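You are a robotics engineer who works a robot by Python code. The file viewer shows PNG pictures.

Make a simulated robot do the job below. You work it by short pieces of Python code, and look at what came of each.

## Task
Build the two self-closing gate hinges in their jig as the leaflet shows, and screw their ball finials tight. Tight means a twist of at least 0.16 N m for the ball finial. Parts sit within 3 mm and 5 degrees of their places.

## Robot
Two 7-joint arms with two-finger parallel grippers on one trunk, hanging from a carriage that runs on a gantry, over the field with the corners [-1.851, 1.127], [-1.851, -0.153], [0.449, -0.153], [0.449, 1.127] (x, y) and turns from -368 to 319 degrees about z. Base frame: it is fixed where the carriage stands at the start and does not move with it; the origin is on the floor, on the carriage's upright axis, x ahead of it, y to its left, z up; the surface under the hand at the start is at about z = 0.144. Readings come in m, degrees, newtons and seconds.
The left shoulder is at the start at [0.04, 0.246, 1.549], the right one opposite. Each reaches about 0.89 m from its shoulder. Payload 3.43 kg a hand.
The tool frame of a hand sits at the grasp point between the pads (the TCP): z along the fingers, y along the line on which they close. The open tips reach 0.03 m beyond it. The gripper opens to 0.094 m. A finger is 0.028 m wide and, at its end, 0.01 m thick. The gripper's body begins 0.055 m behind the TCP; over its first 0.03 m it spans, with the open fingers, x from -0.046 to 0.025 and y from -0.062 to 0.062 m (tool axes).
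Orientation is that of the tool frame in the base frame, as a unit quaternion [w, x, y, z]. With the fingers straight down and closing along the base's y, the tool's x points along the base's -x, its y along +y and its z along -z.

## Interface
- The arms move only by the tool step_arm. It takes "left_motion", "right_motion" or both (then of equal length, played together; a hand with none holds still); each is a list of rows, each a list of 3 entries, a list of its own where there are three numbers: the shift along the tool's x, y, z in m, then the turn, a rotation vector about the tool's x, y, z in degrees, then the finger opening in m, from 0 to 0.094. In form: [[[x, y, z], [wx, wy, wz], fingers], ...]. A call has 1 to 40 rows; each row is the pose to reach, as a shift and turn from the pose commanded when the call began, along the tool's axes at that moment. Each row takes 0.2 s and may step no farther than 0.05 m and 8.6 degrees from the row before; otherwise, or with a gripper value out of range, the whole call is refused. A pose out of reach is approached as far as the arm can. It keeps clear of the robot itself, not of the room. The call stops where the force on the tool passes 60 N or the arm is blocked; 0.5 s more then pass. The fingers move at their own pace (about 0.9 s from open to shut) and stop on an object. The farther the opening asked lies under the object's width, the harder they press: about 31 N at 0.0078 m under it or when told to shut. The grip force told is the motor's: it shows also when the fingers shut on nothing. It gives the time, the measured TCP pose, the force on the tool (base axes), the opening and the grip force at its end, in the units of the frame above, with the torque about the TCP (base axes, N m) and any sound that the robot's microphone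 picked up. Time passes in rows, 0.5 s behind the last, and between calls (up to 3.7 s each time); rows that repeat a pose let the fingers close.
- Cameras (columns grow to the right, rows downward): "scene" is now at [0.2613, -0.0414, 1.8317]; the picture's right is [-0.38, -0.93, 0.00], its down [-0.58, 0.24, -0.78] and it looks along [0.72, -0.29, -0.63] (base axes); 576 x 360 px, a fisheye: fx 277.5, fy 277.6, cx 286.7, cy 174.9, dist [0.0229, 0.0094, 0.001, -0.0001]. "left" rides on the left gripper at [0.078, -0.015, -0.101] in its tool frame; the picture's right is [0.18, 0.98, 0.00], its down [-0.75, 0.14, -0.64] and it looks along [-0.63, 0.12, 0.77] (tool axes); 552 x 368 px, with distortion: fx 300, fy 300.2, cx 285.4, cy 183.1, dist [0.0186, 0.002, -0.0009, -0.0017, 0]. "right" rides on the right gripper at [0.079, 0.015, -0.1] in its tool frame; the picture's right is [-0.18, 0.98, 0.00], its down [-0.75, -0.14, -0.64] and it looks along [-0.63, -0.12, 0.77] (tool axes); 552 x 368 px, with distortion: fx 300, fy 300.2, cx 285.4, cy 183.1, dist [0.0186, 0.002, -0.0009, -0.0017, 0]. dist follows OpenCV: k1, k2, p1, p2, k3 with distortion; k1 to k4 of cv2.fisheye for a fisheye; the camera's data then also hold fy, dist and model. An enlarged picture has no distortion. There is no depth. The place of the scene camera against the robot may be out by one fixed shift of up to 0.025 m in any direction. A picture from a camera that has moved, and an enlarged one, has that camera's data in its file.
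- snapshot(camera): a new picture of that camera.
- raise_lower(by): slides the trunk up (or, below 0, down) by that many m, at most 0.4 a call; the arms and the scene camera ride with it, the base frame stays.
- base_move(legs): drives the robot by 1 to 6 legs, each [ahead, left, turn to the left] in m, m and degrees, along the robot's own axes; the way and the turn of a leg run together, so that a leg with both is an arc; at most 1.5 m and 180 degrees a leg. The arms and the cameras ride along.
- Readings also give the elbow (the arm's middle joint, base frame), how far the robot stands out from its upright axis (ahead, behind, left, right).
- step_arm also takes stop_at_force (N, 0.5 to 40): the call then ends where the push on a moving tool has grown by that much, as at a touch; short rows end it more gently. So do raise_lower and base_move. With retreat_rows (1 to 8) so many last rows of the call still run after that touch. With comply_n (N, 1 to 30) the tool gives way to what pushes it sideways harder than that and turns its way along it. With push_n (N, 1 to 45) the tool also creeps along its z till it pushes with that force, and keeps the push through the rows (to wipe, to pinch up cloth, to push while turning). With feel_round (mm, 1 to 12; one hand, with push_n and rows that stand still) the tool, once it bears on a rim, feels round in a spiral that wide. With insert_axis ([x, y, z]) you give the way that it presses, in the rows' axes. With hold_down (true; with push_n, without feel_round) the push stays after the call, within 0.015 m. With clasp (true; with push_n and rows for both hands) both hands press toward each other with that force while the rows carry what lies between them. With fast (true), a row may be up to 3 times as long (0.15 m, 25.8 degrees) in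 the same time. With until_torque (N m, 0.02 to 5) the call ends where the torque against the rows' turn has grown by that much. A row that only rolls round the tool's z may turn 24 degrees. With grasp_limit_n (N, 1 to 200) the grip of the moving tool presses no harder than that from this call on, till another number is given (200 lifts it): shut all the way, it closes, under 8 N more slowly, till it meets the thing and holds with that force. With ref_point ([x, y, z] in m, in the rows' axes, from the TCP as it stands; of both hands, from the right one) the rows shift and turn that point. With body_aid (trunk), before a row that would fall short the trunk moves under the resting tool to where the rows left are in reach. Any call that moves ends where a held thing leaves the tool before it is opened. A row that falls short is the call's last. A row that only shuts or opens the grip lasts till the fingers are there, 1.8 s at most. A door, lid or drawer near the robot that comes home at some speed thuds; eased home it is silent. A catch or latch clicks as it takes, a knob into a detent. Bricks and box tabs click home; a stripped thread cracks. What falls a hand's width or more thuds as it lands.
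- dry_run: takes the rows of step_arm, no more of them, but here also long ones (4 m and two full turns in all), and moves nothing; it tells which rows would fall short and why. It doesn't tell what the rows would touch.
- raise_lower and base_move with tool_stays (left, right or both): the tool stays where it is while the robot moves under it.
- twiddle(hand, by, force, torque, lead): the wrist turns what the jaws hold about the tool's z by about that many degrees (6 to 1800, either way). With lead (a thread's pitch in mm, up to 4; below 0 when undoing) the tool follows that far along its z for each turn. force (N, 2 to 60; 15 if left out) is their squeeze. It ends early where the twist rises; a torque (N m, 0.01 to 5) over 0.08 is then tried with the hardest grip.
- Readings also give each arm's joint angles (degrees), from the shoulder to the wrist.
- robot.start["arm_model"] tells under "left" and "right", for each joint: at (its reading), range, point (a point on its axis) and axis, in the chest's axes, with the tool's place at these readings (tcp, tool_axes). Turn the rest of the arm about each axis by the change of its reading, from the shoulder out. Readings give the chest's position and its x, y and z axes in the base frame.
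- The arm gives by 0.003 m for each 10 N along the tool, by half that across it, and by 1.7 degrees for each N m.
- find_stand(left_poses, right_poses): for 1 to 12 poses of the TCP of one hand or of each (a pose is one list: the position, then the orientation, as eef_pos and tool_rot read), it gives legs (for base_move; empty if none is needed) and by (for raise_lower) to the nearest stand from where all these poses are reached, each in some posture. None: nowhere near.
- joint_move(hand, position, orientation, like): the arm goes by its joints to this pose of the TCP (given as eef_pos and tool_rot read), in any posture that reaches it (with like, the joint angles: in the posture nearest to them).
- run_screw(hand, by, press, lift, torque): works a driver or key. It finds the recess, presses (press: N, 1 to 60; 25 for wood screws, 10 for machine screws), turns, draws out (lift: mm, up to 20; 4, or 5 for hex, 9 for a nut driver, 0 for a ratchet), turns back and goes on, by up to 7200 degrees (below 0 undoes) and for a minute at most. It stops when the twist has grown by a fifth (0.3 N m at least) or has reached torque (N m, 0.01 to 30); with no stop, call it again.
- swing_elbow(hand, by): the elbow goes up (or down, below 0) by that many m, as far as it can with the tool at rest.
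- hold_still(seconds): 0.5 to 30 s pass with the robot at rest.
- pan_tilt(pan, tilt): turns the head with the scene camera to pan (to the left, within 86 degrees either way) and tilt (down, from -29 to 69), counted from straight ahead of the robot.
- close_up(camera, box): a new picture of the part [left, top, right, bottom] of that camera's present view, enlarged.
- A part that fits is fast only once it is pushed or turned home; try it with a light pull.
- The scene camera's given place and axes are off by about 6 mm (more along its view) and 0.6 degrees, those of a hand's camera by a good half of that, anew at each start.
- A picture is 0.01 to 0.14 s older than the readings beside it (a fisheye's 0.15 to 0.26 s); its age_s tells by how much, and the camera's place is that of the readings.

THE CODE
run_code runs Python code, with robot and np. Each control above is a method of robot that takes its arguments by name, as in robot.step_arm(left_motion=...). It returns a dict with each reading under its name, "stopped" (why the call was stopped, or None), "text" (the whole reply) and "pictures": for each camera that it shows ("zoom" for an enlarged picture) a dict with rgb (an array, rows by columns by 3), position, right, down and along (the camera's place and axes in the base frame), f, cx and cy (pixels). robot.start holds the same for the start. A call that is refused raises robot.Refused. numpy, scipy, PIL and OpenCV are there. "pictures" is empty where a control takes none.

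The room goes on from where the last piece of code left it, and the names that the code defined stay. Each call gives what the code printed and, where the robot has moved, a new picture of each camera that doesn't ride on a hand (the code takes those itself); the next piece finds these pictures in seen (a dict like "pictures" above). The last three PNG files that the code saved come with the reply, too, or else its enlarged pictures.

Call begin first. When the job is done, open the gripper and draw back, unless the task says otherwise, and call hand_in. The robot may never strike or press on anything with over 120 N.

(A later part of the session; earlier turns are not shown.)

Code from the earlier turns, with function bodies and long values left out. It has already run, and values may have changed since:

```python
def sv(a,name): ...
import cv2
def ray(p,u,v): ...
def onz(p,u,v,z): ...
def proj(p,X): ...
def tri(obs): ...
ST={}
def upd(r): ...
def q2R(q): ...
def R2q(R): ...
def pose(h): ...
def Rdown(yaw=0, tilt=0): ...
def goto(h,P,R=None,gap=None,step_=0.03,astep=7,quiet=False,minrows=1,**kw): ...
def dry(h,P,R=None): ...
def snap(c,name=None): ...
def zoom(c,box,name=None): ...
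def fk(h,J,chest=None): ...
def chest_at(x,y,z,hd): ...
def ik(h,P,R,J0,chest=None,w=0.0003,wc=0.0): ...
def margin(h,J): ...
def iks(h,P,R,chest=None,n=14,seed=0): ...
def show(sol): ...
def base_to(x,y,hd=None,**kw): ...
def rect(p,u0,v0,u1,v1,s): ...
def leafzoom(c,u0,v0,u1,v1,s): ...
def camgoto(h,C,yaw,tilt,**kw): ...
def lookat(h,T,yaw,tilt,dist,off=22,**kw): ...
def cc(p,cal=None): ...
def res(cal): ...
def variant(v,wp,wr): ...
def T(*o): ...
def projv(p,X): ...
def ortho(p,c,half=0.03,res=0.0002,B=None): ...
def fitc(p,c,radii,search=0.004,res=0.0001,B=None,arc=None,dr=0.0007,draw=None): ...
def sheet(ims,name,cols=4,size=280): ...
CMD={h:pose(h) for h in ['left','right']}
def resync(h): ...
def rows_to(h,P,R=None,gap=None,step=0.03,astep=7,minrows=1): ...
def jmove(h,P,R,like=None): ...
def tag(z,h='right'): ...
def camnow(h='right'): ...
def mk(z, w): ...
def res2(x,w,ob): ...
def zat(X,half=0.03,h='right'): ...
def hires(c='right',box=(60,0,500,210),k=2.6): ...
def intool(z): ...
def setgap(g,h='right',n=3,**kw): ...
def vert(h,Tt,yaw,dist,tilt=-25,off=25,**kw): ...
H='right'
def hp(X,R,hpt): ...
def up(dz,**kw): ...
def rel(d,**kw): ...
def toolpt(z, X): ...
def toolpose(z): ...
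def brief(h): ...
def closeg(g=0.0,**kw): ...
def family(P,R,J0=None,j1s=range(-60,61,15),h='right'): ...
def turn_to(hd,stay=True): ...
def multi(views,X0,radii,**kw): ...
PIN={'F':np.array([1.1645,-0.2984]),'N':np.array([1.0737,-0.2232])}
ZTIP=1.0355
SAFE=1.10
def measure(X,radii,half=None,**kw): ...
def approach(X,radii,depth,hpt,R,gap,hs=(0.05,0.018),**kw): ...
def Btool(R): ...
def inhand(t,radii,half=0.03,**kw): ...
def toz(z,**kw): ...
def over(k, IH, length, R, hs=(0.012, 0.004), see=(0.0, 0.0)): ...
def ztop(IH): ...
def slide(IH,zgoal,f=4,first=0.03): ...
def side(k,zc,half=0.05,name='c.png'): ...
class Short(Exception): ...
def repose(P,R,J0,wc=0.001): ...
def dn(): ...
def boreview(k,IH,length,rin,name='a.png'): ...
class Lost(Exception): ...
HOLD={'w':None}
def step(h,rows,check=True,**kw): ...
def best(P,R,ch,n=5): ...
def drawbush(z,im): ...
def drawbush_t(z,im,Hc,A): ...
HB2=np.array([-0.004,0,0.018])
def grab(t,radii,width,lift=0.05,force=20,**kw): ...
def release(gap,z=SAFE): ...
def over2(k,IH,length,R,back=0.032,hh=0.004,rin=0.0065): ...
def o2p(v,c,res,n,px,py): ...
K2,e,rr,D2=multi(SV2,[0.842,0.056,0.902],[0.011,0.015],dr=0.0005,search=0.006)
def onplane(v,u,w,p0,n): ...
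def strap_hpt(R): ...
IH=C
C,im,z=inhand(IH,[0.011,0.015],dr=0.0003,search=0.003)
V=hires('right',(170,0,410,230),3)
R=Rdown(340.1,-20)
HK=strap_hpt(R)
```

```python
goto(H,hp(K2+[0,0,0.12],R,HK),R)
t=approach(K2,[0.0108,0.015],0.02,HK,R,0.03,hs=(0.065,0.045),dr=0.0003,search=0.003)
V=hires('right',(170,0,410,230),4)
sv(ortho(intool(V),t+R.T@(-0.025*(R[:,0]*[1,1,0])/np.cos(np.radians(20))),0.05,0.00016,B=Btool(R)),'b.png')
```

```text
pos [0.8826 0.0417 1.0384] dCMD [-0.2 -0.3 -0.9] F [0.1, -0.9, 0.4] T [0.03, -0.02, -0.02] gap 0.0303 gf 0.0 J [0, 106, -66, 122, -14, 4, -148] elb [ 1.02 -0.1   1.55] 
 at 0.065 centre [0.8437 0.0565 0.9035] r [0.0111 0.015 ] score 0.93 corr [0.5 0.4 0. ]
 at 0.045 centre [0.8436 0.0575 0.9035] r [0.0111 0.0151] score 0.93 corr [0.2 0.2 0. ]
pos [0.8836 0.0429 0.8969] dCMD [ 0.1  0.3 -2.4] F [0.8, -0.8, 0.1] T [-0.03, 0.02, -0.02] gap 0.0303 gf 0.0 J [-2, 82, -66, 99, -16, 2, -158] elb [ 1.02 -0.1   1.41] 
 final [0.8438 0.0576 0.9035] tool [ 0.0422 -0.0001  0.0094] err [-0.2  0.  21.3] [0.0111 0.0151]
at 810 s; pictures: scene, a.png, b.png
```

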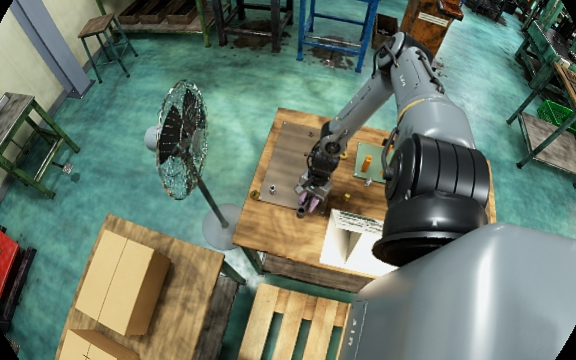

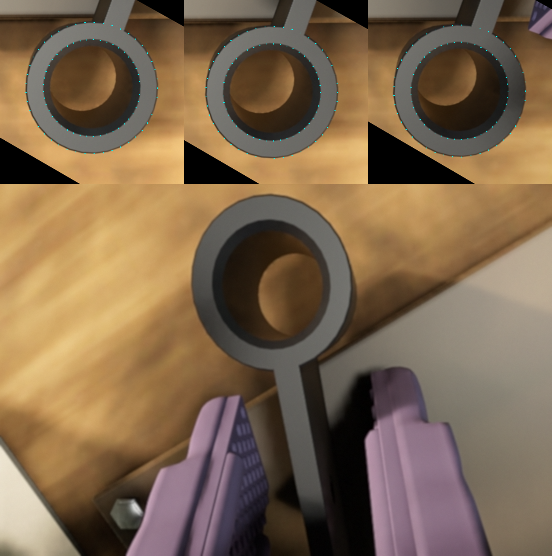

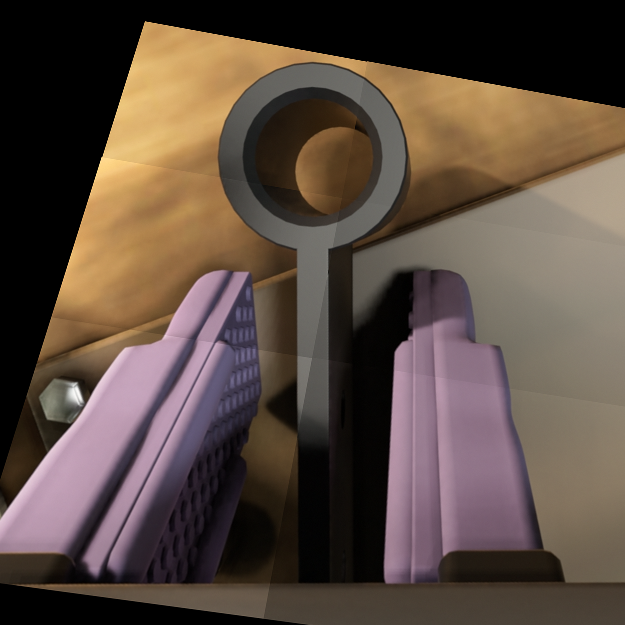

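```python
IH=grab(t,[0.011,0.015],0.0092,lift=0.06,force=200,dr=0.0003,search=0.003)
goto(H,[0.98,0.05,1.03],Rdown(300,-20),step_=0.015,astep=5)
goto(H,[1.03,0.02,1.10],Rdown(200,-20),step_=0.015,astep=5)
R=Rdown(90.15,-20)
goto(H,[1.07,-0.12,1.10],R,step_=0.015,astep=5)
goto(H,hp([*PIN['N'],ZTIP+0.042+0.02],R,IH),R,step_=0.015)
C,im,z=inhand(IH,[0.011,0.015],dr=0.0003,search=0.003); IH=C
Cb,im,z=inhand(IH+0.0405*dn(),[0.0093],dr=0.0002,search=0.002,half=0.02)
over('N',IH,0.042,R,hs=(0.008,0.004))
dry(H,CMD[H][0]+[0,0,-0.12])
```

```text
pos [0.8837 0.0429 0.8969] dCMD [ 0.2  0.3 -2.4] F [0.2, 0.1, -0.2] T [0.01, 0.02, -0.01] gap 0.0092 gf 31.1 J [-2, 82, -66, 99, -16, 2, -158] elb [ 1.02 -0.1   1.41] 
 in hand [ 0.0422 -0.0003  0.0094] [0.0111 0.0151] 0.89 shift [ 0.  -0.3  0. ]
 gap 0.0092
 in hand [ 0.0422 -0.0003  0.0094] [0.0111 0.0151] 0.88 shift [ 0. -0.  0.]
pos [0.8836 0.0425 0.9599] dCMD [ 0.1 -0.1  0.6] F [0.7, -0.3, -3.1] T [0.0, -0.02, 0.0] gap 0.0092 gf 31.5 J [-2, 92, -65, 110, -15, 2, -153] elb [ 1.02 -0.09  1.47] 
 in hand [ 0.0422 -0.0003  0.0094] [0.0111 0.0151] 0.89 shift [ 0. -0.  0.]
pos [0.9798 0.0495 1.0271] dCMD [-0.2 -0.5 -2.9] F [-0.7, 0.8, -3.1] T [-0.01, -0.01, 0.02] gap 0.0092 gf 31.2 J [2, 107, -76, 112, 3, 4, -115] elb [ 1.02 -0.1   1.56] 
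pos [1.031  0.0195 1.1004] dCMD [ 1.  -0.5  0.4] F [-0.2, 0.2, -3.2] T [-0.02, 0.01, -0.02] gap 0.0092 gf 30.7 J [13, 117, -75, 127, -23, -27, -10] elb [ 1.   -0.13  1.61] 
pos [ 1.0711 -0.1206  1.0984] dCMD [ 1.1 -0.6 -1.6] F [0.2, 0.0, -3.5] T [0.02, 0.04, 0.01] gap 0.0092 gf 30.8 J [19, 116, -84, 110, -44, 6, 88] elb [ 1.01 -0.15  1.61] 
pos [ 1.0738 -0.1797  1.0903] dCMD [ 0.5  0.6 -1.6] F [0.3, 0.5, -3.1] T [-0.01, -0.04, -0.03] gap 0.0092 gf 30.9 J [18, 118, -95, 110, -34, 5, 84] elb [ 1.   -0.15  1.61] 
 in hand [ 0.042  -0.0003  0.0094] [0.0112 0.015 ] 0.82 shift [-0.2  0.  -0.1]
 in hand [ 0.0283 -0.0005  0.0475] [0.0093] 0.65 shift [ 0.1 -0.1  0. ]
 tip [ 1.0747 -0.2231  1.0355] [0.0039] 1.13 err [  0.6  -0.4 -49.1]
 tip [ 1.0741 -0.2232  1.0355] [0.0039] 1.13 err [ -0.6   0.6 -45.7]
pos [ 1.0732 -0.1815  1.0746] dCMD [ 0.  -1.1 -1.3] F [-0.6, -0.1, -3.7] T [-0.01, -0.01, -0.01] gap 0.0092 gf 30.6 J [18, 116, -96, 109, -33, 4, 84] elb [ 1.   -0.15  1.6 ] 
every row is in reach
at 833 s; pictures: scene, a.png
```

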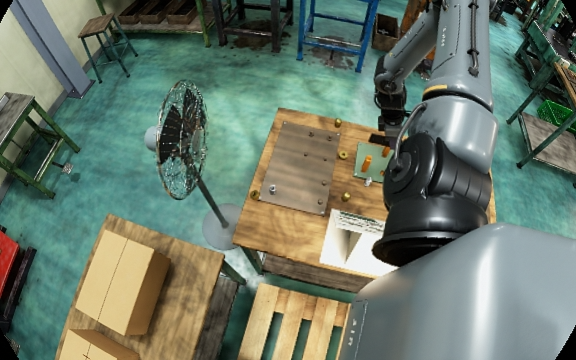

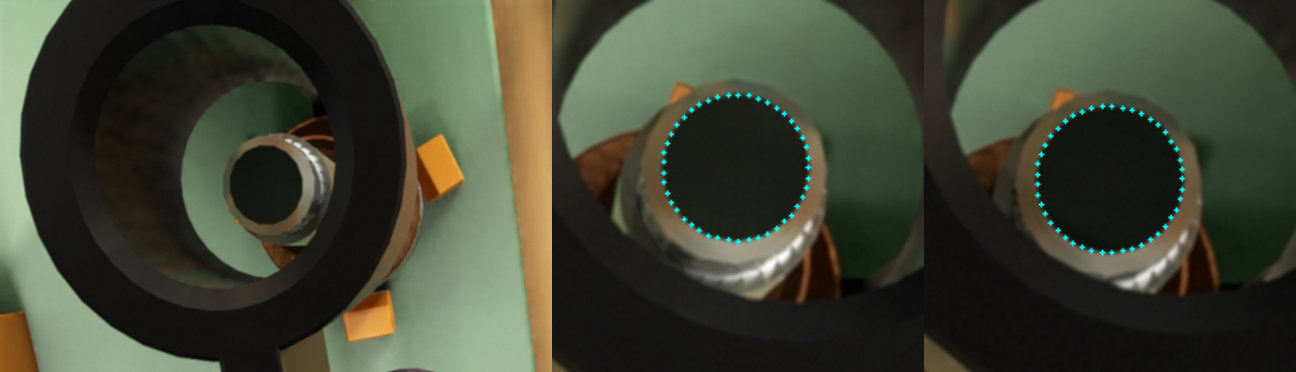

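```python
def trim(k,IH,n=2,tol=0.0004,gain=0.8):
    tip=np.array([*PIN[k],ZTIP])
    for i in range(n+1):
        C,t,rr,s_,im,z=measure(tip,[0.004],half=0.02,dr=0.0002,search=0.0025)
        e=CMD[H][1]@(t-IH); e[2]=0; print(' trim',np.round(e*1000,1),rr,round(s_,2))
        if np.linalg.norm(e)<tol or i==n or np.linalg.norm(e)>0.0025: break
        rel(e*gain,quiet=True)
    return im
im=trim('N',IH,3)
up(-(ztop(IH)-1.015),step_=0.004,stop_at_force=5)
if not ST['stopped']: up(-(ztop(IH)-0.998),step_=0.0012,stop_at_force=5)
if not ST['stopped']: up(-(ztop(IH)-0.972),step_=0.0015,stop_at_force=5)
print(ztop(IH))
if not ST['stopped']: up(-0.008,step_=0.0008,stop_at_force=6)
print(ztop(IH))
V=hires('right',(170,0,410,230),3); sv(V['rgb'],'a.png')
```

```text
trim [ 1.  -0.1  0. ] [0.0039] 1.15
 trim [-0.5 -0.5  0. ] [0.0039] 1.17
 trim [0.1 0.2 0. ] [0.0039] 1.15
pos [ 1.0738 -0.1808  1.0086] dCMD [ 0.1  0.  -0.8] F [0.3, 0.4, -2.6] T [0.01, -0.01, 0.03] gap 0.0092 gf 30.2 J [18, 105, -99, 101, -29, 2, 86] elb [ 1.02 -0.13  1.54] 
pos [ 1.0739 -0.1819  0.9906] dCMD [ 0.2 -1.1 -1.8] F [-0.2, -0.1, -2.5] T [0.06, -0.07, 0.03] gap 0.0092 gf 31.5 J [17, 102, -100, 98, -28, 2, 86] elb [ 1.02 -0.13  1.52] 
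pos [ 1.0725 -0.1807  0.9663] dCMD [-1.2  0.1 -0.1] F [-0.1, 0.0, -2.0] T [0.0, -0.02, -0.03] gap 0.0092 gf 31.4 J [17, 97, -101, 94, -26, 2, 87] elb [ 1.03 -0.12  1.5 ] 
0.972
pos [ 1.0731 -0.1809  0.9613] dCMD [-0.6 -0.1  0. ] F [-0.2, 0.1, -2.5] T [0.0, 0.01, 0.01] gap 0.0092 gf 30.9 J [16, 96, -101, 94, -26, 2, 87] elb [ 1.03 -0.11  1.49] stopped in row 10 (right hand): the force on the tool changed by as mu
0.9668732881695221
at 848 s; pictures: scene, a.png
```

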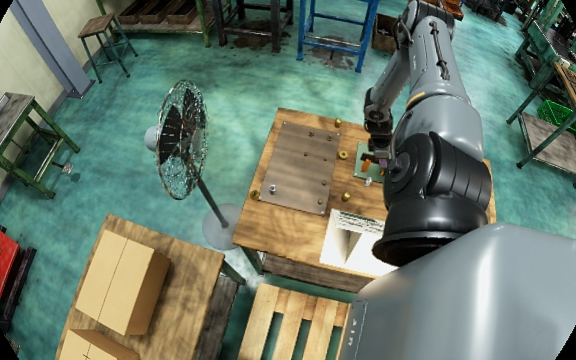

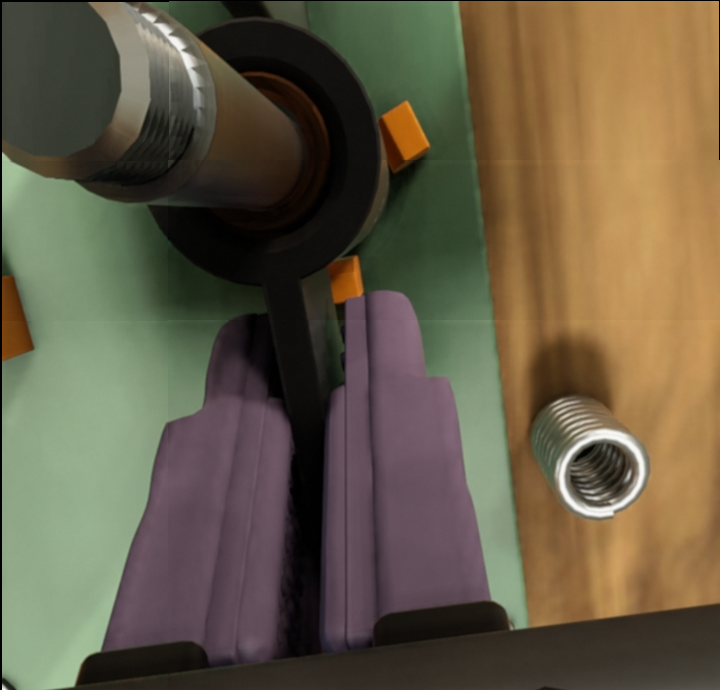

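```python
SP1=np.array([1.0226,-0.1534,0.890]); VS1=[zat(SP1,0.02)]
release(0.03)
VS1.append(zat(SP1,0.02))
goto(H,[1.02,-0.15,SAFE],Rdown(180,-30),gap=0.05)
VS1.append(zat(SP1,0.02))
X,e,rr,D=multi(VS1,SP1,[0.007,0.010],dr=0.0007,search=0.003); print(X,e,rr)
sheet(D,'a.png',3,300)
```

```text
pos [ 1.0744 -0.1805  0.9609] dCMD [ 0.7  0.3 -0.4] F [-0.1, -0.2, 0.4] T [-0.03, 0.02, -0.02] gap 0.0301 gf 0.1 J [16, 97, -101, 94, -25, 2, 88] elb [ 1.03 -0.12  1.49] 
pos [ 1.0749 -0.1814  1.0989] dCMD [ 1.2 -0.6 -1.1] F [0.5, 0.3, 0.0] T [0.02, 0.01, -0.04] gap 0.0301 gf 0.0 J [16, 120, -94, 112, -32, 5, 84] elb [ 1.   -0.15  1.62] 
pos [ 1.0205 -0.1497  1.1   ] dCMD [0.5 0.3 0. ] F [0.0, 0.3, 0.3] T [-0.01, 0.03, 0.04] gap 0.0501 gf 0.1 J [4, 118, -104, 134, 16, -46, -13] elb [ 1.   -0.12  1.61] 
[ 1.022  -0.1551  0.894 ] [0.0002, 0.0006, 0.0004] [0.0071 0.0098]
at 857 s; pictures: scene, a.png
```

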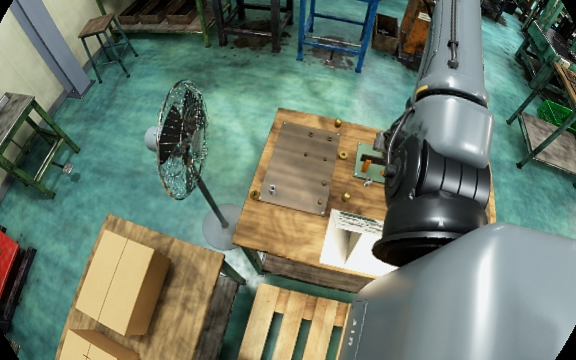

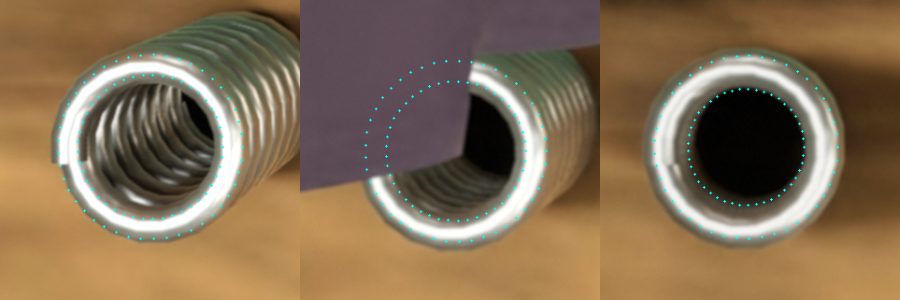

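```python
SP1=np.array([1.022,-0.1551,0.892]); R=Rdown(180,-30)
t=approach(SP1,[0.0068,0.0104],0.016,HB2,R,0.038,hs=(0.065,0.034),dr=0.0003,search=0.0025)
```

```text
at 0.065 centre [ 1.0208 -0.1541  0.892 ] r [0.0072 0.0103] score 0.78 corr [-1.4  1.2  0. ]
 at 0.034 centre [ 1.0216 -0.1541  0.892 ] r [0.0068 0.0105] score 0.74 corr [0.5 0.3 0. ]
pos [ 1.0164 -0.1526  0.8934] dCMD [ 0.8  1.  -0.2] F [0.1, 0.0, 0.3] T [0.0, 0.0, -0.01] gap 0.0383 gf 0.0 J [4, 81, -103, 101, 11, -50, -2] elb [ 1.02 -0.11  1.4 ] 
 final [ 1.0218 -0.1528  0.892 ] tool [ 0.0044 -0.0003  0.0037] err [ 0.1  0.3 16.6] [0.0076 0.0101]
at 864 s; pictures: scene, a.png
```

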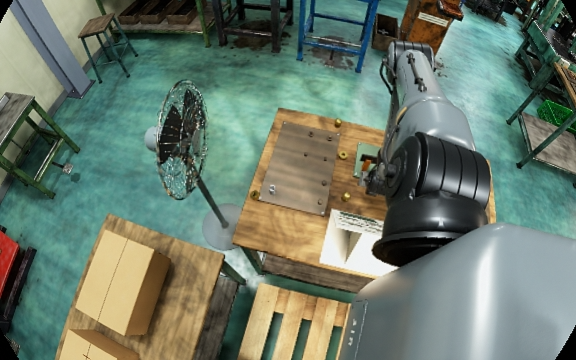

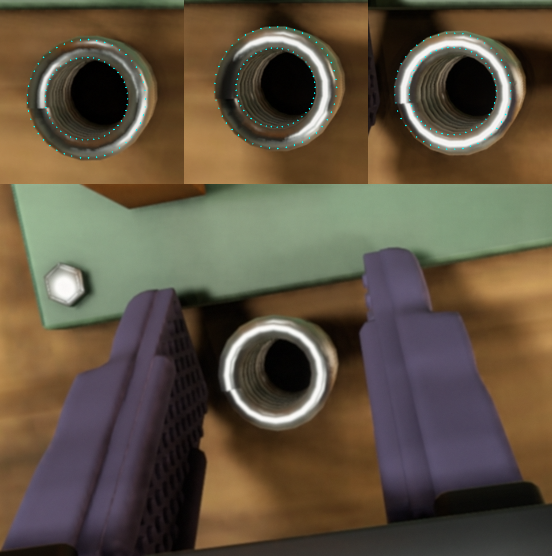

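```python
IH=grab(t,[0.0068,0.0104],0.021,lift=0.05,force=16,dr=0.0003,search=0.002)
Cb,im,z=inhand(IH+0.040*dn(),[0.0066],dr=0.0002,search=0.002,half=0.02); sv(np.hstack([z['rgb'],cv2.resize(im,(372,372))]),'b.png')
```

```text
pos [ 1.0164 -0.1526  0.8934] dCMD [ 0.8  1.  -0.2] F [0.3, 0.6, 1.2] T [0.02, 0.0, -0.01] gap 0.0209 gf 14.1 J [4, 81, -103, 101, 11, -50, -2] elb [ 1.02 -0.11  1.4 ] 
 in hand [0.0048 0.0002 0.0039] [0.0072 0.0101] 0.69 shift [0.5 0.5 0.3]
 gap 0.0209
 in hand [0.0049 0.0002 0.0039] [0.0072 0.0101] 0.69 shift [0. 0. 0.]
pos [ 1.0165 -0.1534  0.942 ] dCMD [ 0.9  0.2 -1.6] F [0.0, -1.2, -0.1] T [0.02, -0.01, 0.0] gap 0.0209 gf 13.9 J [4, 89, -103, 111, 13, -51, -6] elb [ 1.02 -0.11  1.45] 
 in hand [0.0038 0.0003 0.0033] [0.007  0.0102] 0.66 shift [-1.1  0.1 -0.6]
 in hand [-0.0158 -0.0012  0.0382] [0.0063] 0.75 shift [ 0.4 -1.5  0.2]
at 871 s; pictures: scene, a.png, b.png
```

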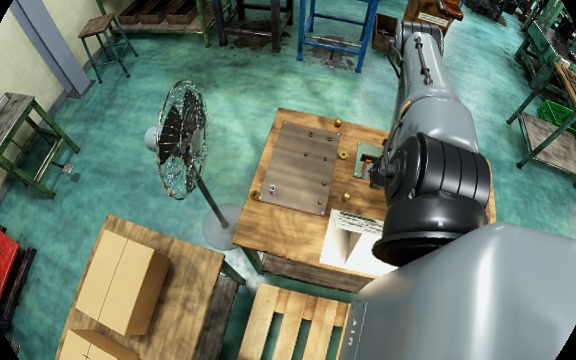

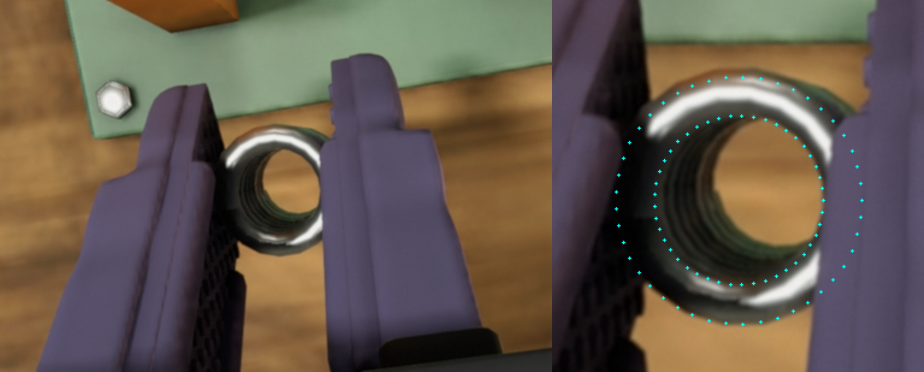

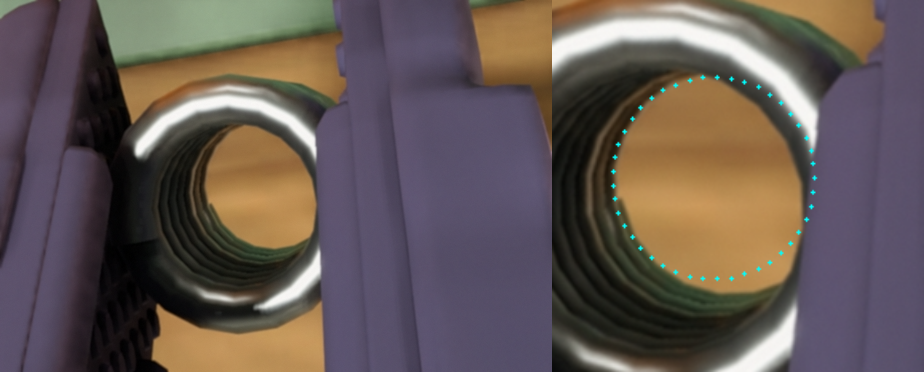

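```python
IH=np.array([0.0042,-0.0001,0.0036])
toz(1.105,step_=0.015)
R=Rdown(90,-30)
goto(H,[1.10,-0.2,1.105],Rdown(130,-30),step_=0.02,quiet=True)
goto(H,hp([*PIN['F']+[0,0.032],1.10],R,IH),R,step_=0.02)
over2('F',IH,0.042,R)
```

```text
pos [ 1.0162 -0.1539  1.1043] dCMD [ 0.6 -0.3 -0.7] F [0.8, 0.8, -0.5] T [0.0, 0.01, -0.01] gap 0.0209 gf 13.7 J [4, 118, -106, 135, 18, -46, -15] elb [ 1.   -0.12  1.62] 
pos [ 1.1651 -0.2606  1.0997] dCMD [ 0.7  0.4 -1.3] F [0.1, -0.7, -1.0] T [0.02, 0.04, 0.01] gap 0.021 gf 13.1 J [13, 111, -100, 90, -35, 16, 75] elb [ 1.01 -0.13  1.58] 
 tip [ 1.1644 -0.2985  1.0355] [0.0043] 0.65 err [ -0.3   0.2 -49.7]
pos [ 1.1628 -0.2945  1.0813] dCMD [-1.3 -1.7 -1.2] F [0.4, -0.2, 0.5] T [0.01, 0.0, -0.02] gap 0.021 gf 13.9 J [14, 109, -107, 88, -29, 15, 75] elb [ 1.02 -0.13  1.56]
at 879 s; pictures: scene, a.png
```

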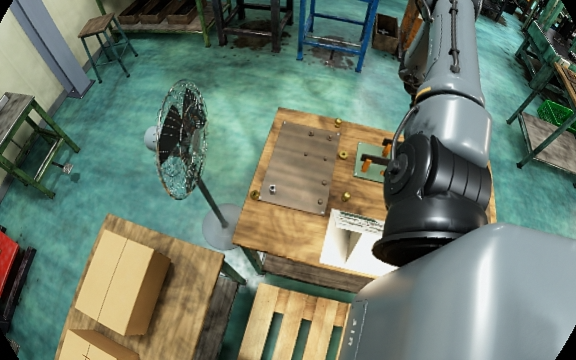

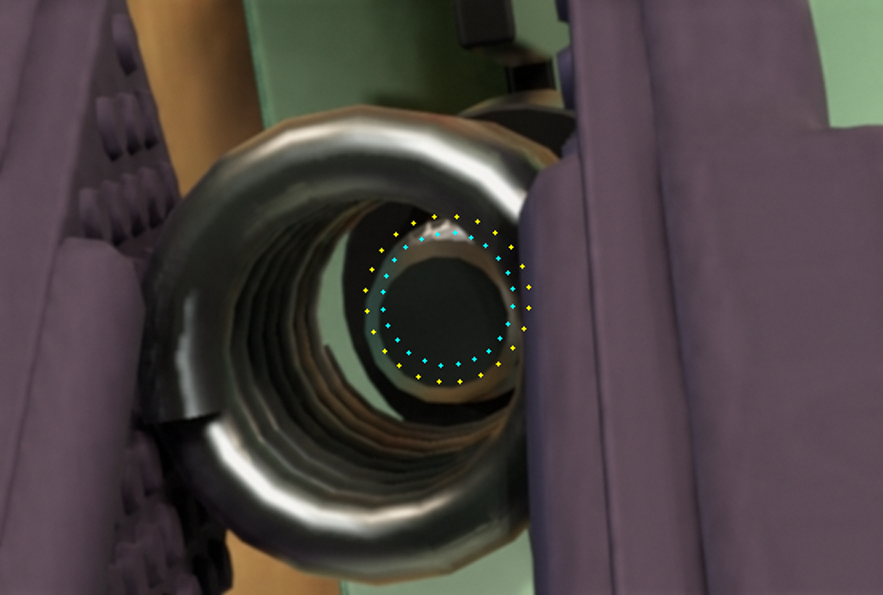

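```python
rel([0.0002,0.001,0],quiet=True)
im=trim('F',IH,2,tol=0.0005); sv(im,'b.png')
d=slide(IH,1.014,f=4,first=0.04)
if d<0.002:
    up(-0.01,step_=0.0008,stop_at_force=4); print(ztop(IH))
```

```text
trim [-0.4  0.   0. ] [0.0038] 0.75
pos [ 1.1634 -0.291   1.0417] dCMD [-0.9  0.8 -0.8] F [-0.5, 0.6, -0.2] T [0.01, 0.0, 0.0] gap 0.021 gf 13.7 J [14, 103, -109, 83, -26, 15, 78] elb [ 1.02 -0.13  1.53] 
pos [ 1.1635 -0.2918  1.0135] dCMD [-0.8  0.  -1.5] F [-0.1, 0.0, -0.3] T [-0.03, -0.01, -0.03] gap 0.021 gf 13.7 J [14, 98, -110, 79, -24, 15, 80] elb [ 1.02 -0.12  1.5 ] 
 top face now at 1.014 goal 1.014
pos [ 1.164  -0.2921  1.0101] dCMD [-0.3 -0.3  0. ] F [-1.0, 0.1, -0.5] T [0.02, 0.01, -0.02] gap 0.021 gf 13.4 J [14, 97, -111, 79, -24, 15, 80] elb [ 1.03 -0.12  1.49] stopped in row 10 (right hand): the force on the tool changed by as mu
1.009082308546376
at 889 s; pictures: scene, b.png
```

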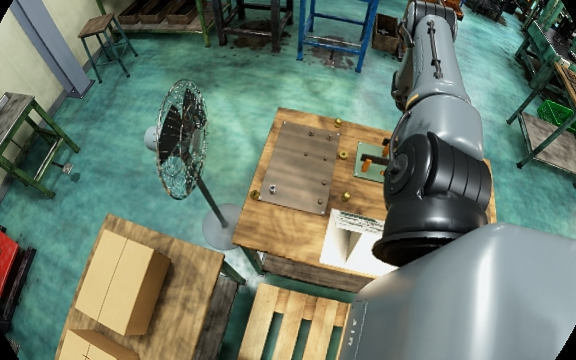

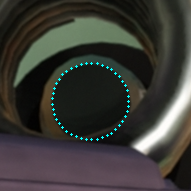

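```python
release(0.04)
goto(H,[1.05,-0.05,SAFE],Rdown(180,-15),quiet=True)
SP2=np.array([0.893,0.174,0.903]); CL2=np.array([0.873,0.228,0.866])
VS2=[];VC=[]
for yaw,tilt,dist in [(200,0,0.28),(270,-25,0.27),(330,-10,0.28)]:
    lookat(H,[0.885,0.205,0.87],yaw,tilt,dist,22,gap=0.094)
    VS2.append(zat(SP2,0.02)); VC.append(zat(CL2,0.03))
X,e,rr,D=multi(VS2,SP2,[0.0068,0.0104],dr=0.0005,search=0.005); print(X,e,rr)
sheet(D,'a.png',3,250)
sv(np.vstack([np.hstack([VC[0]['rgb'],VC[1]['rgb']]),np.hstack([VC[2]['rgb'],VC[2]['rgb']*0])]),'b.png')
```

```text
pos [ 1.164  -0.2921  1.0101] dCMD [-0.3 -0.3  0. ] F [0.1, 0.8, -0.7] T [0.01, -0.01, 0.0] gap 0.0398 gf 0.1 J [14, 97, -111, 79, -24, 15, 80] elb [ 1.03 -0.12  1.49] 
pos [ 1.1643 -0.2917  1.0988] dCMD [ 0.   0.1 -1.2] F [-0.3, 0.2, 0.4] T [0.04, 0.03, 0.01] gap 0.0398 gf 0.0 J [12, 112, -105, 90, -30, 16, 75] elb [ 1.01 -0.14  1.58] 
pos [0.9069 0.221  1.029 ] dCMD [-0.2  0.9 -0.6] F [-0.2, 0.3, -1.2] T [0.02, 0.01, 0.04] gap 0.0943 gf 0.1 J [24, 71, -44, 98, -74, -19, -4] elb [ 1.   -0.04  1.38] 
pos [0.8765 0.1635 1.0151] dCMD [-1.6  2.  -0.5] F [-0.7, 0.9, 0.2] T [0.02, -0.02, 0.01] gap 0.0943 gf 0.0 J [2, 91, -58, 120, -11, -29, -84] elb [ 1.03 -0.09  1.47] 
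pos [0.8828 0.1988 1.0313] dCMD [-0.8  0.6 -0.4] F [-0.1, -0.1, 0.5] T [-0.03, -0.01, 0.0] gap 0.0943 gf 0.1 J [17, 81, -46, 106, -57, -9, -135] elb [ 1.02 -0.06  1.42] 
[0.9001 0.1695 0.896 ] [0.0003, 0.0005, 0.0003] [0.0067 0.0103]
at 906 s; pictures: scene, a.png, b.png
```

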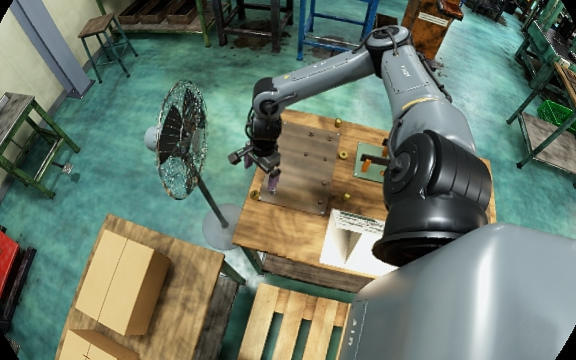

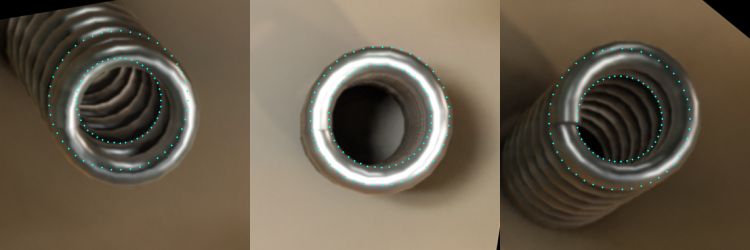

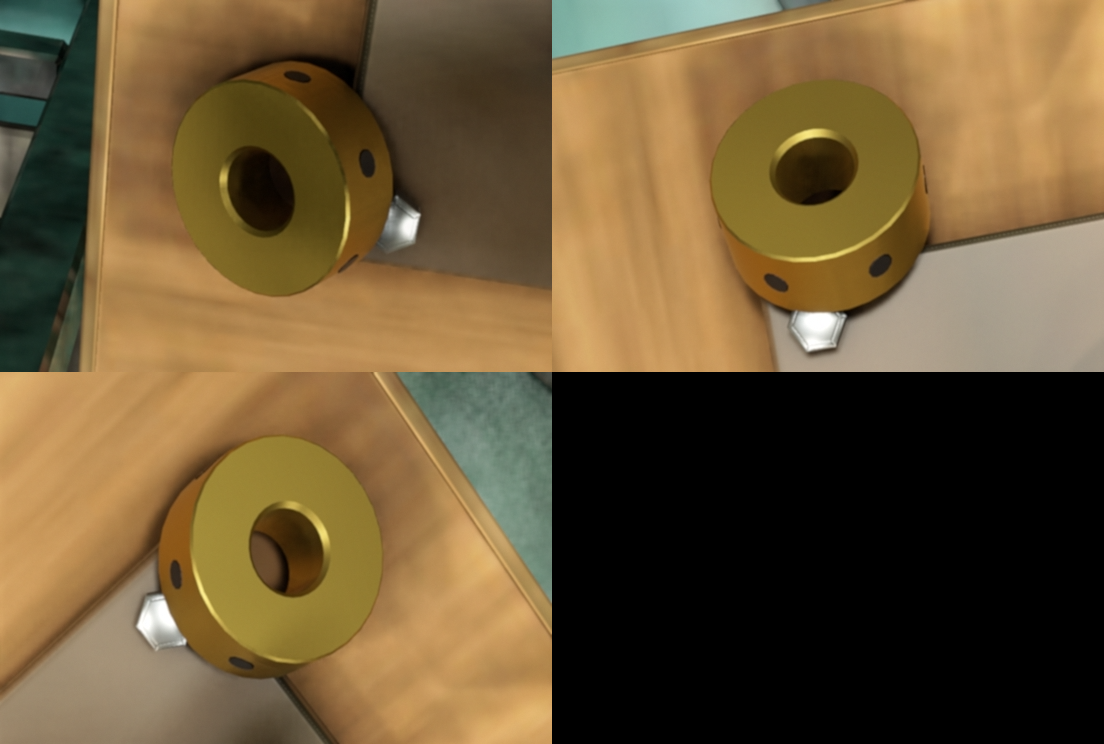

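```python
SP2=np.array([0.899,0.170,0.904]); R=Rdown(260,-30)
goto(H,hp(SP2+[0,0,0.1],R,HB2),R,gap=0.04)
t=approach(SP2,[0.0068,0.0104],0.016,HB2,R,0.038,hs=(0.065,0.034),dr=0.0003,search=0.0025)
```

```text
pos [0.8978 0.1644 1.0189] dCMD [-0.2 -0.1 -2.7] F [-0.5, 0.5, 0.5] T [0.01, 0.02, 0.02] gap 0.0401 gf 0.0 J [0, 93, -60, 121, 0, -33, -80] elb [ 1.03 -0.09  1.47] 
 at 0.065 centre [0.8992 0.1694 0.904 ] r [0.0073 0.0102] score 0.86 corr [ 0.  -0.6  0. ]
 at 0.034 centre [0.8996 0.1692 0.904 ] r [0.0075 0.01  ] score 0.89 corr [-0.1 -0.7  0. ]
pos [0.8986 0.1631 0.9025] dCMD [ 0.6 -0.1 -3.1] F [0.4, 0.3, 0.1] T [0.0, -0.01, 0.03] gap 0.0381 gf 0.0 J [-2, 74, -62, 101, 6, -29, -92] elb [ 1.   -0.1   1.37] 
 final [0.8989 0.1685 0.904 ] tool [ 0.0046 -0.0007  0.0021] err [-0.8 -0.4 18.1] [0.0073 0.01  ]
at 916 s; pictures: scene, a.png
```

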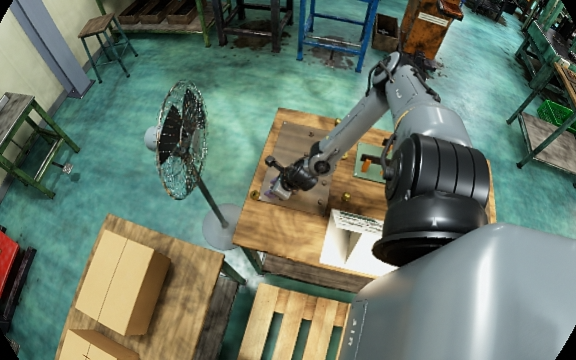

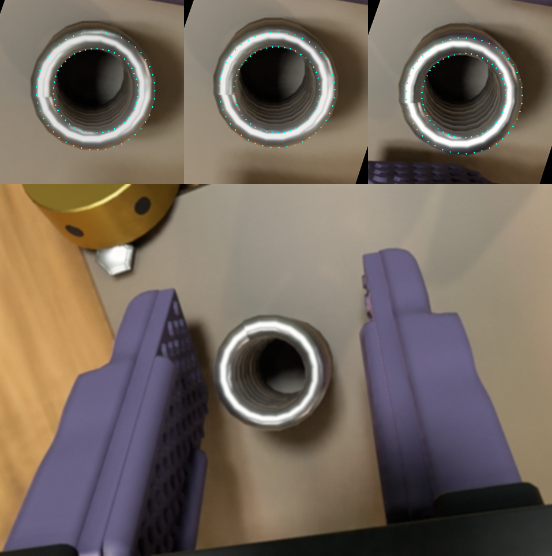

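```python
IH=grab(t,[0.0068,0.0104],0.021,lift=0.05,force=16,dr=0.0003,search=0.002)
IH=np.array([t[0]+0.0003,-0.0001,t[2]+0.0002])
goto(H,[0.96,0.10,1.03],Rdown(230,-30),step_=0.02)
goto(H,[1.04,-0.02,1.105],Rdown(160,-30),step_=0.02)
R=Rdown(92,-30)
goto(H,hp([*PIN['N']+[0,0.032],1.10],R,IH),R,step_=0.02)
over2('N',IH,0.042,R)
im=trim('N',IH,2,tol=0.0005); boreview('N',IH,0.042,0.0065)
```

```text
pos [0.8982 0.1631 0.9025] dCMD [ 0.2 -0.1 -3.1] F [0.2, 0.1, -0.8] T [-0.02, 0.01, 0.01] gap 0.0201 gf 15.2 J [-2, 74, -62, 101, 6, -29, -92] elb [ 1.   -0.1   1.37] 
 in hand [0.0047 0.0001 0.0021] [0.0073 0.0102] 0.7 shift [0.1 0.8 0.1]
 gap 0.0201
 in hand [0.0047 0.0001 0.0021] [0.0073 0.0102] 0.7 shift [ 0. -0.  0.]
pos [0.8974 0.1626 0.9532] dCMD [-0.6 -0.6 -2.4] F [-0.1, 0.5, 0.3] T [-0.02, 0.0, -0.02] gap 0.0201 gf 16.1 J [-2, 82, -61, 110, 4, -32, -87] elb [ 1.02 -0.09  1.41] 
 in hand [0.0048 0.0002 0.0022] [0.0073 0.0101] 0.76 shift [0.1 0.1 0.1]
pos [0.9591 0.1002 1.0292] dCMD [-0.9  0.2 -0.8] F [0.3, -0.6, -0.4] T [-0.03, -0.01, -0.01] gap 0.0201 gf 15.7 J [-5, 100, -63, 124, 1, -44, -50] elb [ 1.02 -0.09  1.51] 
pos [ 1.0394 -0.0198  1.1042] dCMD [-0.6  0.2 -0.8] F [-0.2, 0.6, 0.3] T [0.01, -0.04, 0.01] gap 0.0201 gf 15.2 J [8, 110, -62, 127, -56, -32, 46] elb [ 1.01 -0.11  1.58] 
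pos [ 1.0728 -0.1858  1.0974] dCMD [-0.6  0.1 -2.1] F [-0.5, 0.0, 0.0] T [-0.01, -0.01, 0.02] gap 0.0198 gf 14.5 J [10, 115, -84, 110, -45, 4, 86] elb [ 1.   -0.13  1.6 ] 
 tip [ 1.0744 -0.2241  1.0355] [0.0043] 0.7 err [  0.8  -1.1 -49.2]
pos [ 1.0727 -0.2196  1.0785] dCMD [-1.5 -0.6 -2.5] F [0.0, 0.3, -0.2] T [-0.01, 0.01, 0.02] gap 0.0198 gf 14.4 J [9, 114, -91, 108, -39, 3, 85] elb [ 1.01 -0.13  1.59] 
 trim [-0.2  1.3  0. ] [0.0039] 0.83
 trim [-0.  0.  0.] [0.0039] 0.88
at 932 s; pictures: scene, a.png
```

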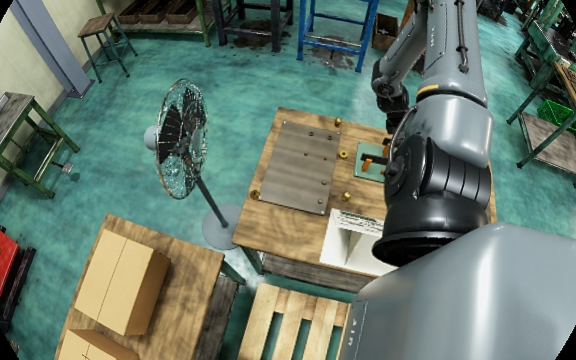

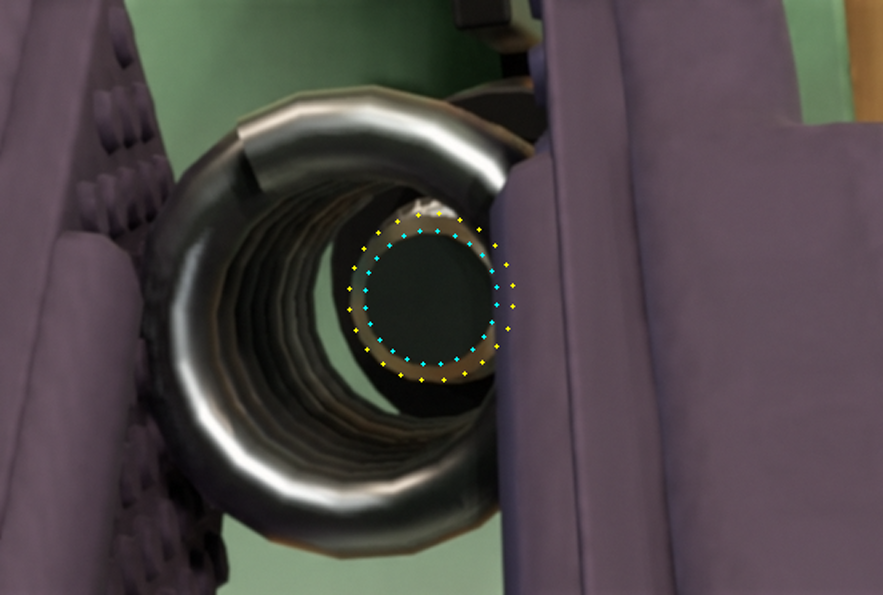

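```python
d=slide(IH,1.014,f=4,first=0.04)
if d<0.002:
    up(-0.01,step_=0.0008,stop_at_force=4); print(ztop(IH))
    if ztop(IH)<1.012:
        release(0.04,z=1.11)
        goto(H,[1.07,-0.33,1.11],Rdown(130,-20),quiet=True)
        turn_to(62)
        RS={'1':np.array([1.116,-0.437,0.892]),'2':np.array([1.019,-0.3745,0.892])}
        VS={k:[] for k in RS}
        for yaw,tilt in [(170,-25),(90,0),(20,0)]:
            lookat(H,[1.07,-0.405,0.89],yaw,tilt,0.33,22,gap=0.094)
            for k,X in RS.items(): VS[k].append(zat(X,0.025))
        DD=[]
        for k,X in RS.items():
            X,e,rr,D=multi(VS[k],X,[0.012,0.015],dr=0.0008,search=0.004); print(k,X,e,rr); DD+=D
        sheet(DD,'a.png',6,180)
```

```text
pos [ 1.073  -0.2167  1.04  ] dCMD [-1.1  1.3 -1. ] F [-0.2, -0.5, -0.2] T [-0.01, 0.02, -0.01] gap 0.0198 gf 15.4 J [8, 107, -91, 104, -38, 1, 86] elb [ 1.02 -0.12  1.55] 
pos [ 1.0737 -0.2169  1.0127] dCMD [-0.4  1.1 -0.8] F [-0.7, 0.2, 1.6] T [-0.06, 0.01, -0.01] gap 0.0198 gf 14.6 J [8, 102, -92, 100, -37, 1, 86] elb [ 1.02 -0.12  1.52] 
 top face now at 1.014 goal 1.014
pos [ 1.0737 -0.217   1.0122] dCMD [-0.4  1.   0. ] F [-1.3, 0.7, 1.1] T [-0.04, 0.08, -0.01] gap 0.0198 gf 15.0 J [8, 102, -92, 100, -37, 1, 86] elb [ 1.02 -0.12  1.52] stopped in row 3 (right hand): the force on the tool changed by as muc
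1.0126760337716696
at 940 s; pictures: scene
```

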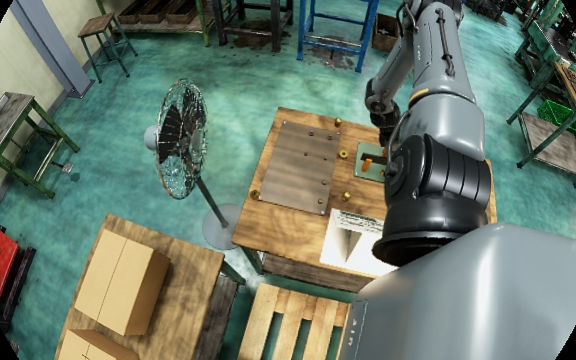

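```python
release(0.04,z=1.11)
goto(H,[1.03,-0.27,1.11],Rdown(30,20),gap=0.094)
lookat(H,[1.12,-0.26,0.98],25,30,0.27,25)
V=hires('right',(110,0,470,200),3.2); im=V['rgb'].copy()
def ring(z,im,c,r_,col=(0,255,255),n=36):
    for th in np.linspace(0,2*np.pi,n,endpoint=False):
        u,v=proj(cc(z),np.array(c)+r_*np.array([np.cos(th),np.sin(th),0])); cv2.circle(im,(int(round(u)),int(round(v))),1,col,-1)
for k in PIN:
    ring(V,im,[*PIN[k],1.009],0.0088); ring(V,im,[*PIN[k],ZTIP],0.004,(255,255,0),12); ring(V,im,[*PIN[k],0.9675],0.015,(0,255,0))
sv(im,'a.png')
```

```text
pos [ 1.0737 -0.2169  1.0122] dCMD [-0.4  1.1  0. ] F [-0.9, 0.7, 0.0] T [-0.01, 0.01, -0.01] gap 0.0403 gf 0.1 J [8, 102, -92, 100, -37, 1, 86] elb [ 1.02 -0.12  1.52] 
pos [ 1.0728 -0.2174  1.1095] dCMD [-1.3  0.6 -0.5] F [-0.5, 0.0, 0.2] T [-0.04, 0.0, 0.02] gap 0.0403 gf 0.0 J [8, 119, -89, 112, -39, 4, 84] elb [ 1.   -0.13  1.61] 
pos [ 1.0305 -0.2692  1.109 ] dCMD [ 0.5  0.8 -1. ] F [-0.3, 0.1, 0.2] T [-0.03, 0.0, 0.02] gap 0.0943 gf 0.0 J [40, 136, -146, 121, 23, -5, 114] elb [ 0.94 -0.27  1.64] 
Traceback (most recent call last):
  File "code18", line 6, in lookat
    return goto(h,P,R,**kw)
  File "code4", line 33, in goto
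    r=step(h,rows,**kw)
  File "code82", line 6, in step
    r=_step2(h,rows,check,**kw)
  File "code72", line 7, in step
    if 'every row is in reach' not in tx: raise Short(tx)
                                          ^^^^^^^^^^^^^^^
Short: right hand would fall short: row 1, 2 (row 1: joint 2, 3 at its end (1 is at the shoulder); short by 0.009 m and 2.0 degrees; another posture of the arm reaches the last pose; with body_aid the robot looks for a place from which the rows are in reach)
at 949 s; pictures: scene
```

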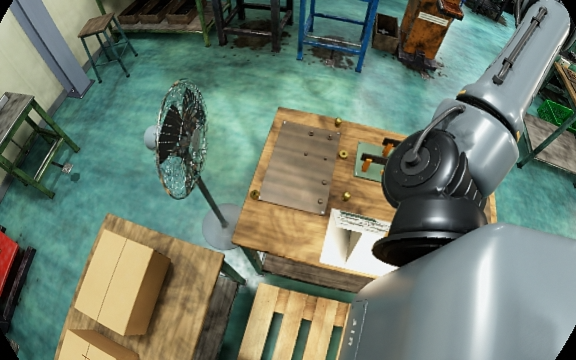

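```python
turn_to(62)
lookat(H,[1.12,-0.26,0.98],25,30,0.28,25)
V=hires('right',(110,0,470,200),3.2); im=V['rgb'].copy()
def ring(z,im,c,r_,col=(0,255,255),n=36):
    for th in np.linspace(0,2*np.pi,n,endpoint=False):
        u,v=proj(cc(z),np.array(c)+r_*np.array([np.cos(th),np.sin(th),0])); cv2.circle(im,(int(round(u)),int(round(v))),1,col,-1)
for k in PIN:
    ring(V,im,[*PIN[k],1.009],0.0088); ring(V,im,[*PIN[k],ZTIP],0.004,(255,255,0),12); ring(V,im,[*PIN[k],0.9675],0.015,(0,255,0))
sv(im,'a.png')
```

```text
[0.439, -0.146, 61.5] None
pos [ 1.0291 -0.271   1.1097] dCMD [-0.9 -1.  -0.3] F [0.3, -0.9, -0.1] T [0.05, 0.0, -0.02] gap 0.0943 gf 0.1 J [30, 122, -93, 128, -10, -16, 120] elb [ 0.91 -0.44  1.62] 
pos [ 1.0228 -0.3129  1.0943] dCMD [ 0.6 -0.   0.8] F [-0.7, -0.8, 0.2] T [0.03, 0.03, 0.0] gap 0.0943 gf 0.0 J [32, 121, -112, 127, 16, -22, 109] elb [ 0.9  -0.45  1.6 ]
at 955 s; pictures: scene, a.png
```

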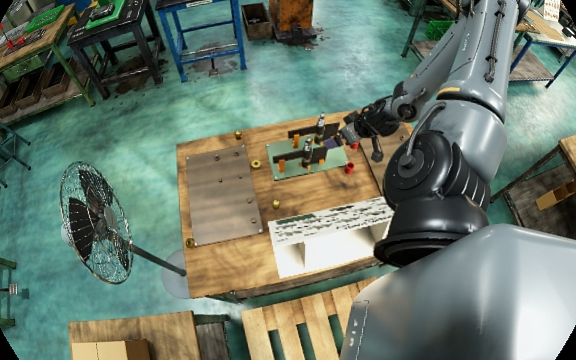

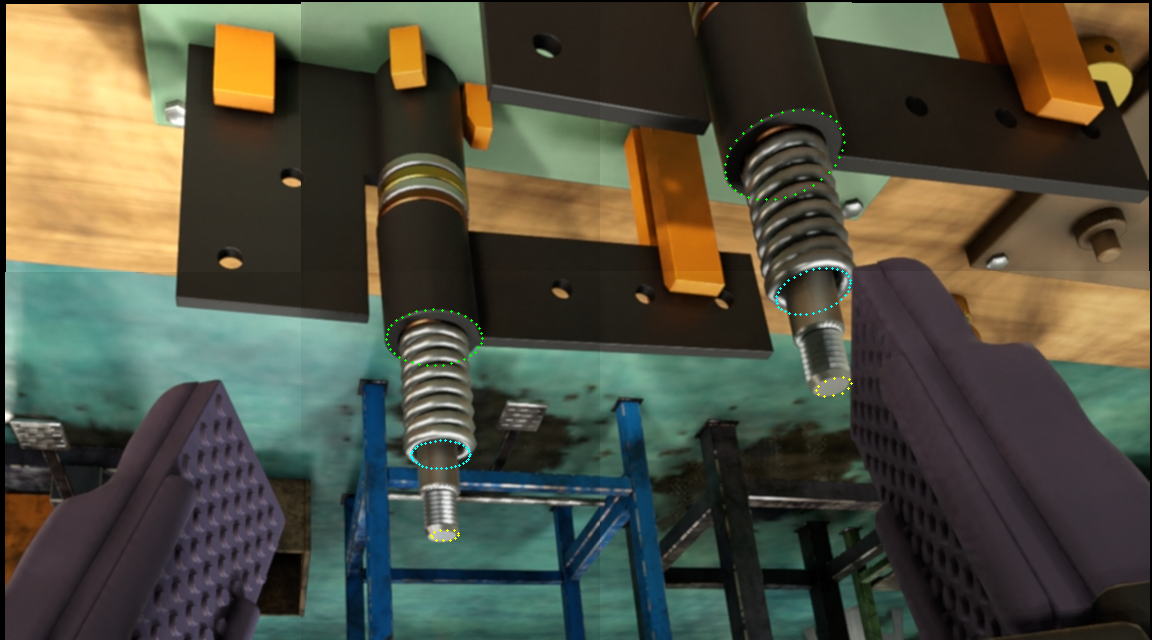

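```python
RS={'1':np.array([1.116,-0.437,0.892]),'2':np.array([1.019,-0.3745,0.892])}
VS={k:[] for k in RS}
for yaw,tilt in [(20,0),(100,-5),(170,-25)]:
    lookat(H,[1.07,-0.405,0.89],yaw,tilt,0.35,22,gap=0.094)
    for k,X in RS.items(): VS[k].append(zat(X,0.025))
DD=[]
for k,X in RS.items():
    X,e,rr,D=multi(VS[k],X,[0.012,0.015],dr=0.0008,search=0.004); print(k,X,e,rr); DD+=D
sheet(DD,'a.png',6,190)
```

```text
pos [ 1.0224 -0.4266  1.1153] dCMD [-0.2  0.5  0.8] F [-0.3, 0.2, -0.1] T [0.01, -0.01, -0.01] gap 0.0943 gf 0.0 J [21, 126, -98, 113, -14, 12, 124] elb [ 0.9  -0.42  1.64] 
pos [ 1.0807 -0.4365  1.1186] dCMD [ 0.7 -0.4  0.4] F [-0.1, 0.3, -0.2] T [0.01, -0.04, 0.03] gap 0.0943 gf 0.1 J [2, 123, -86, 104, -10, 15, 51] elb [ 0.94 -0.38  1.64] 
pos [ 1.0231 -0.3934  1.1147] dCMD [-0.8 -1.1 -0.8] F [0.4, 0.2, 0.7] T [0.01, 0.0, 0.04] gap 0.0943 gf 0.1 J [-6, 125, -91, 128, 16, -26, -22] elb [ 0.94 -0.35  1.64] 
1 [ 1.1184 -0.4363  0.8908] [0.0007, 0.0002, 0.0007] [0.0116 0.0149]
2 [ 1.0188 -0.3776  0.8916] [0.0006, 0.0002, 0.0007] [0.0115 0.0147]
at 962 s; pictures: scene, a.png
```

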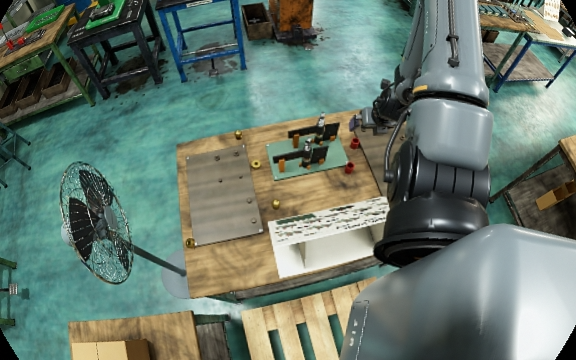

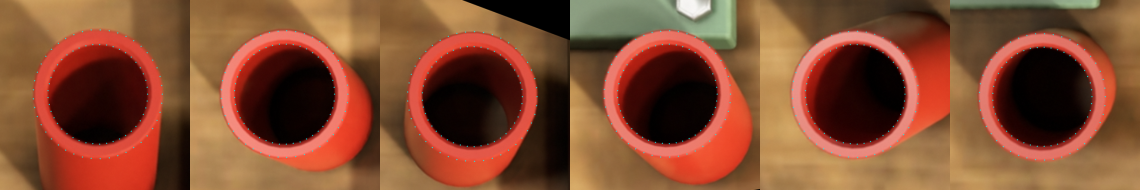

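```python
RS={'1':np.array([1.1184,-0.4363,0.8912]),'2':np.array([1.0188,-0.3776,0.8912])}
R=Rdown(180,-30)
t=approach(RS['2'],[0.0116,0.0148],0.016,HB2,R,0.046,hs=(0.07,0.034),dr=0.0003,search=0.003)
```

```text
at 0.07 centre [ 1.0187 -0.3771  0.8912] r [0.0116 0.0151] score 0.92 corr [ 0.2 -0.   0. ]
 at 0.034 centre [ 1.0183 -0.3775  0.8912] r [0.0116 0.015 ] score 0.9 corr [-0.9 -0.4  0. ]
pos [ 1.0139 -0.3771  0.891 ] dCMD [ 1.4  0.9 -1.8] F [1.1, -1.0, 0.4] T [-0.01, 0.01, 0.0] gap 0.0461 gf 0.1 J [-6, 83, -90, 96, 25, -38, -38] elb [ 0.96 -0.39  1.41] 
 final [ 1.0183 -0.377   0.8912] tool [ 0.0038 -0.0006  0.003 ] err [-0.7  0.6 16.9] [0.0116 0.0148]
at 971 s; pictures: scene, a.png
```

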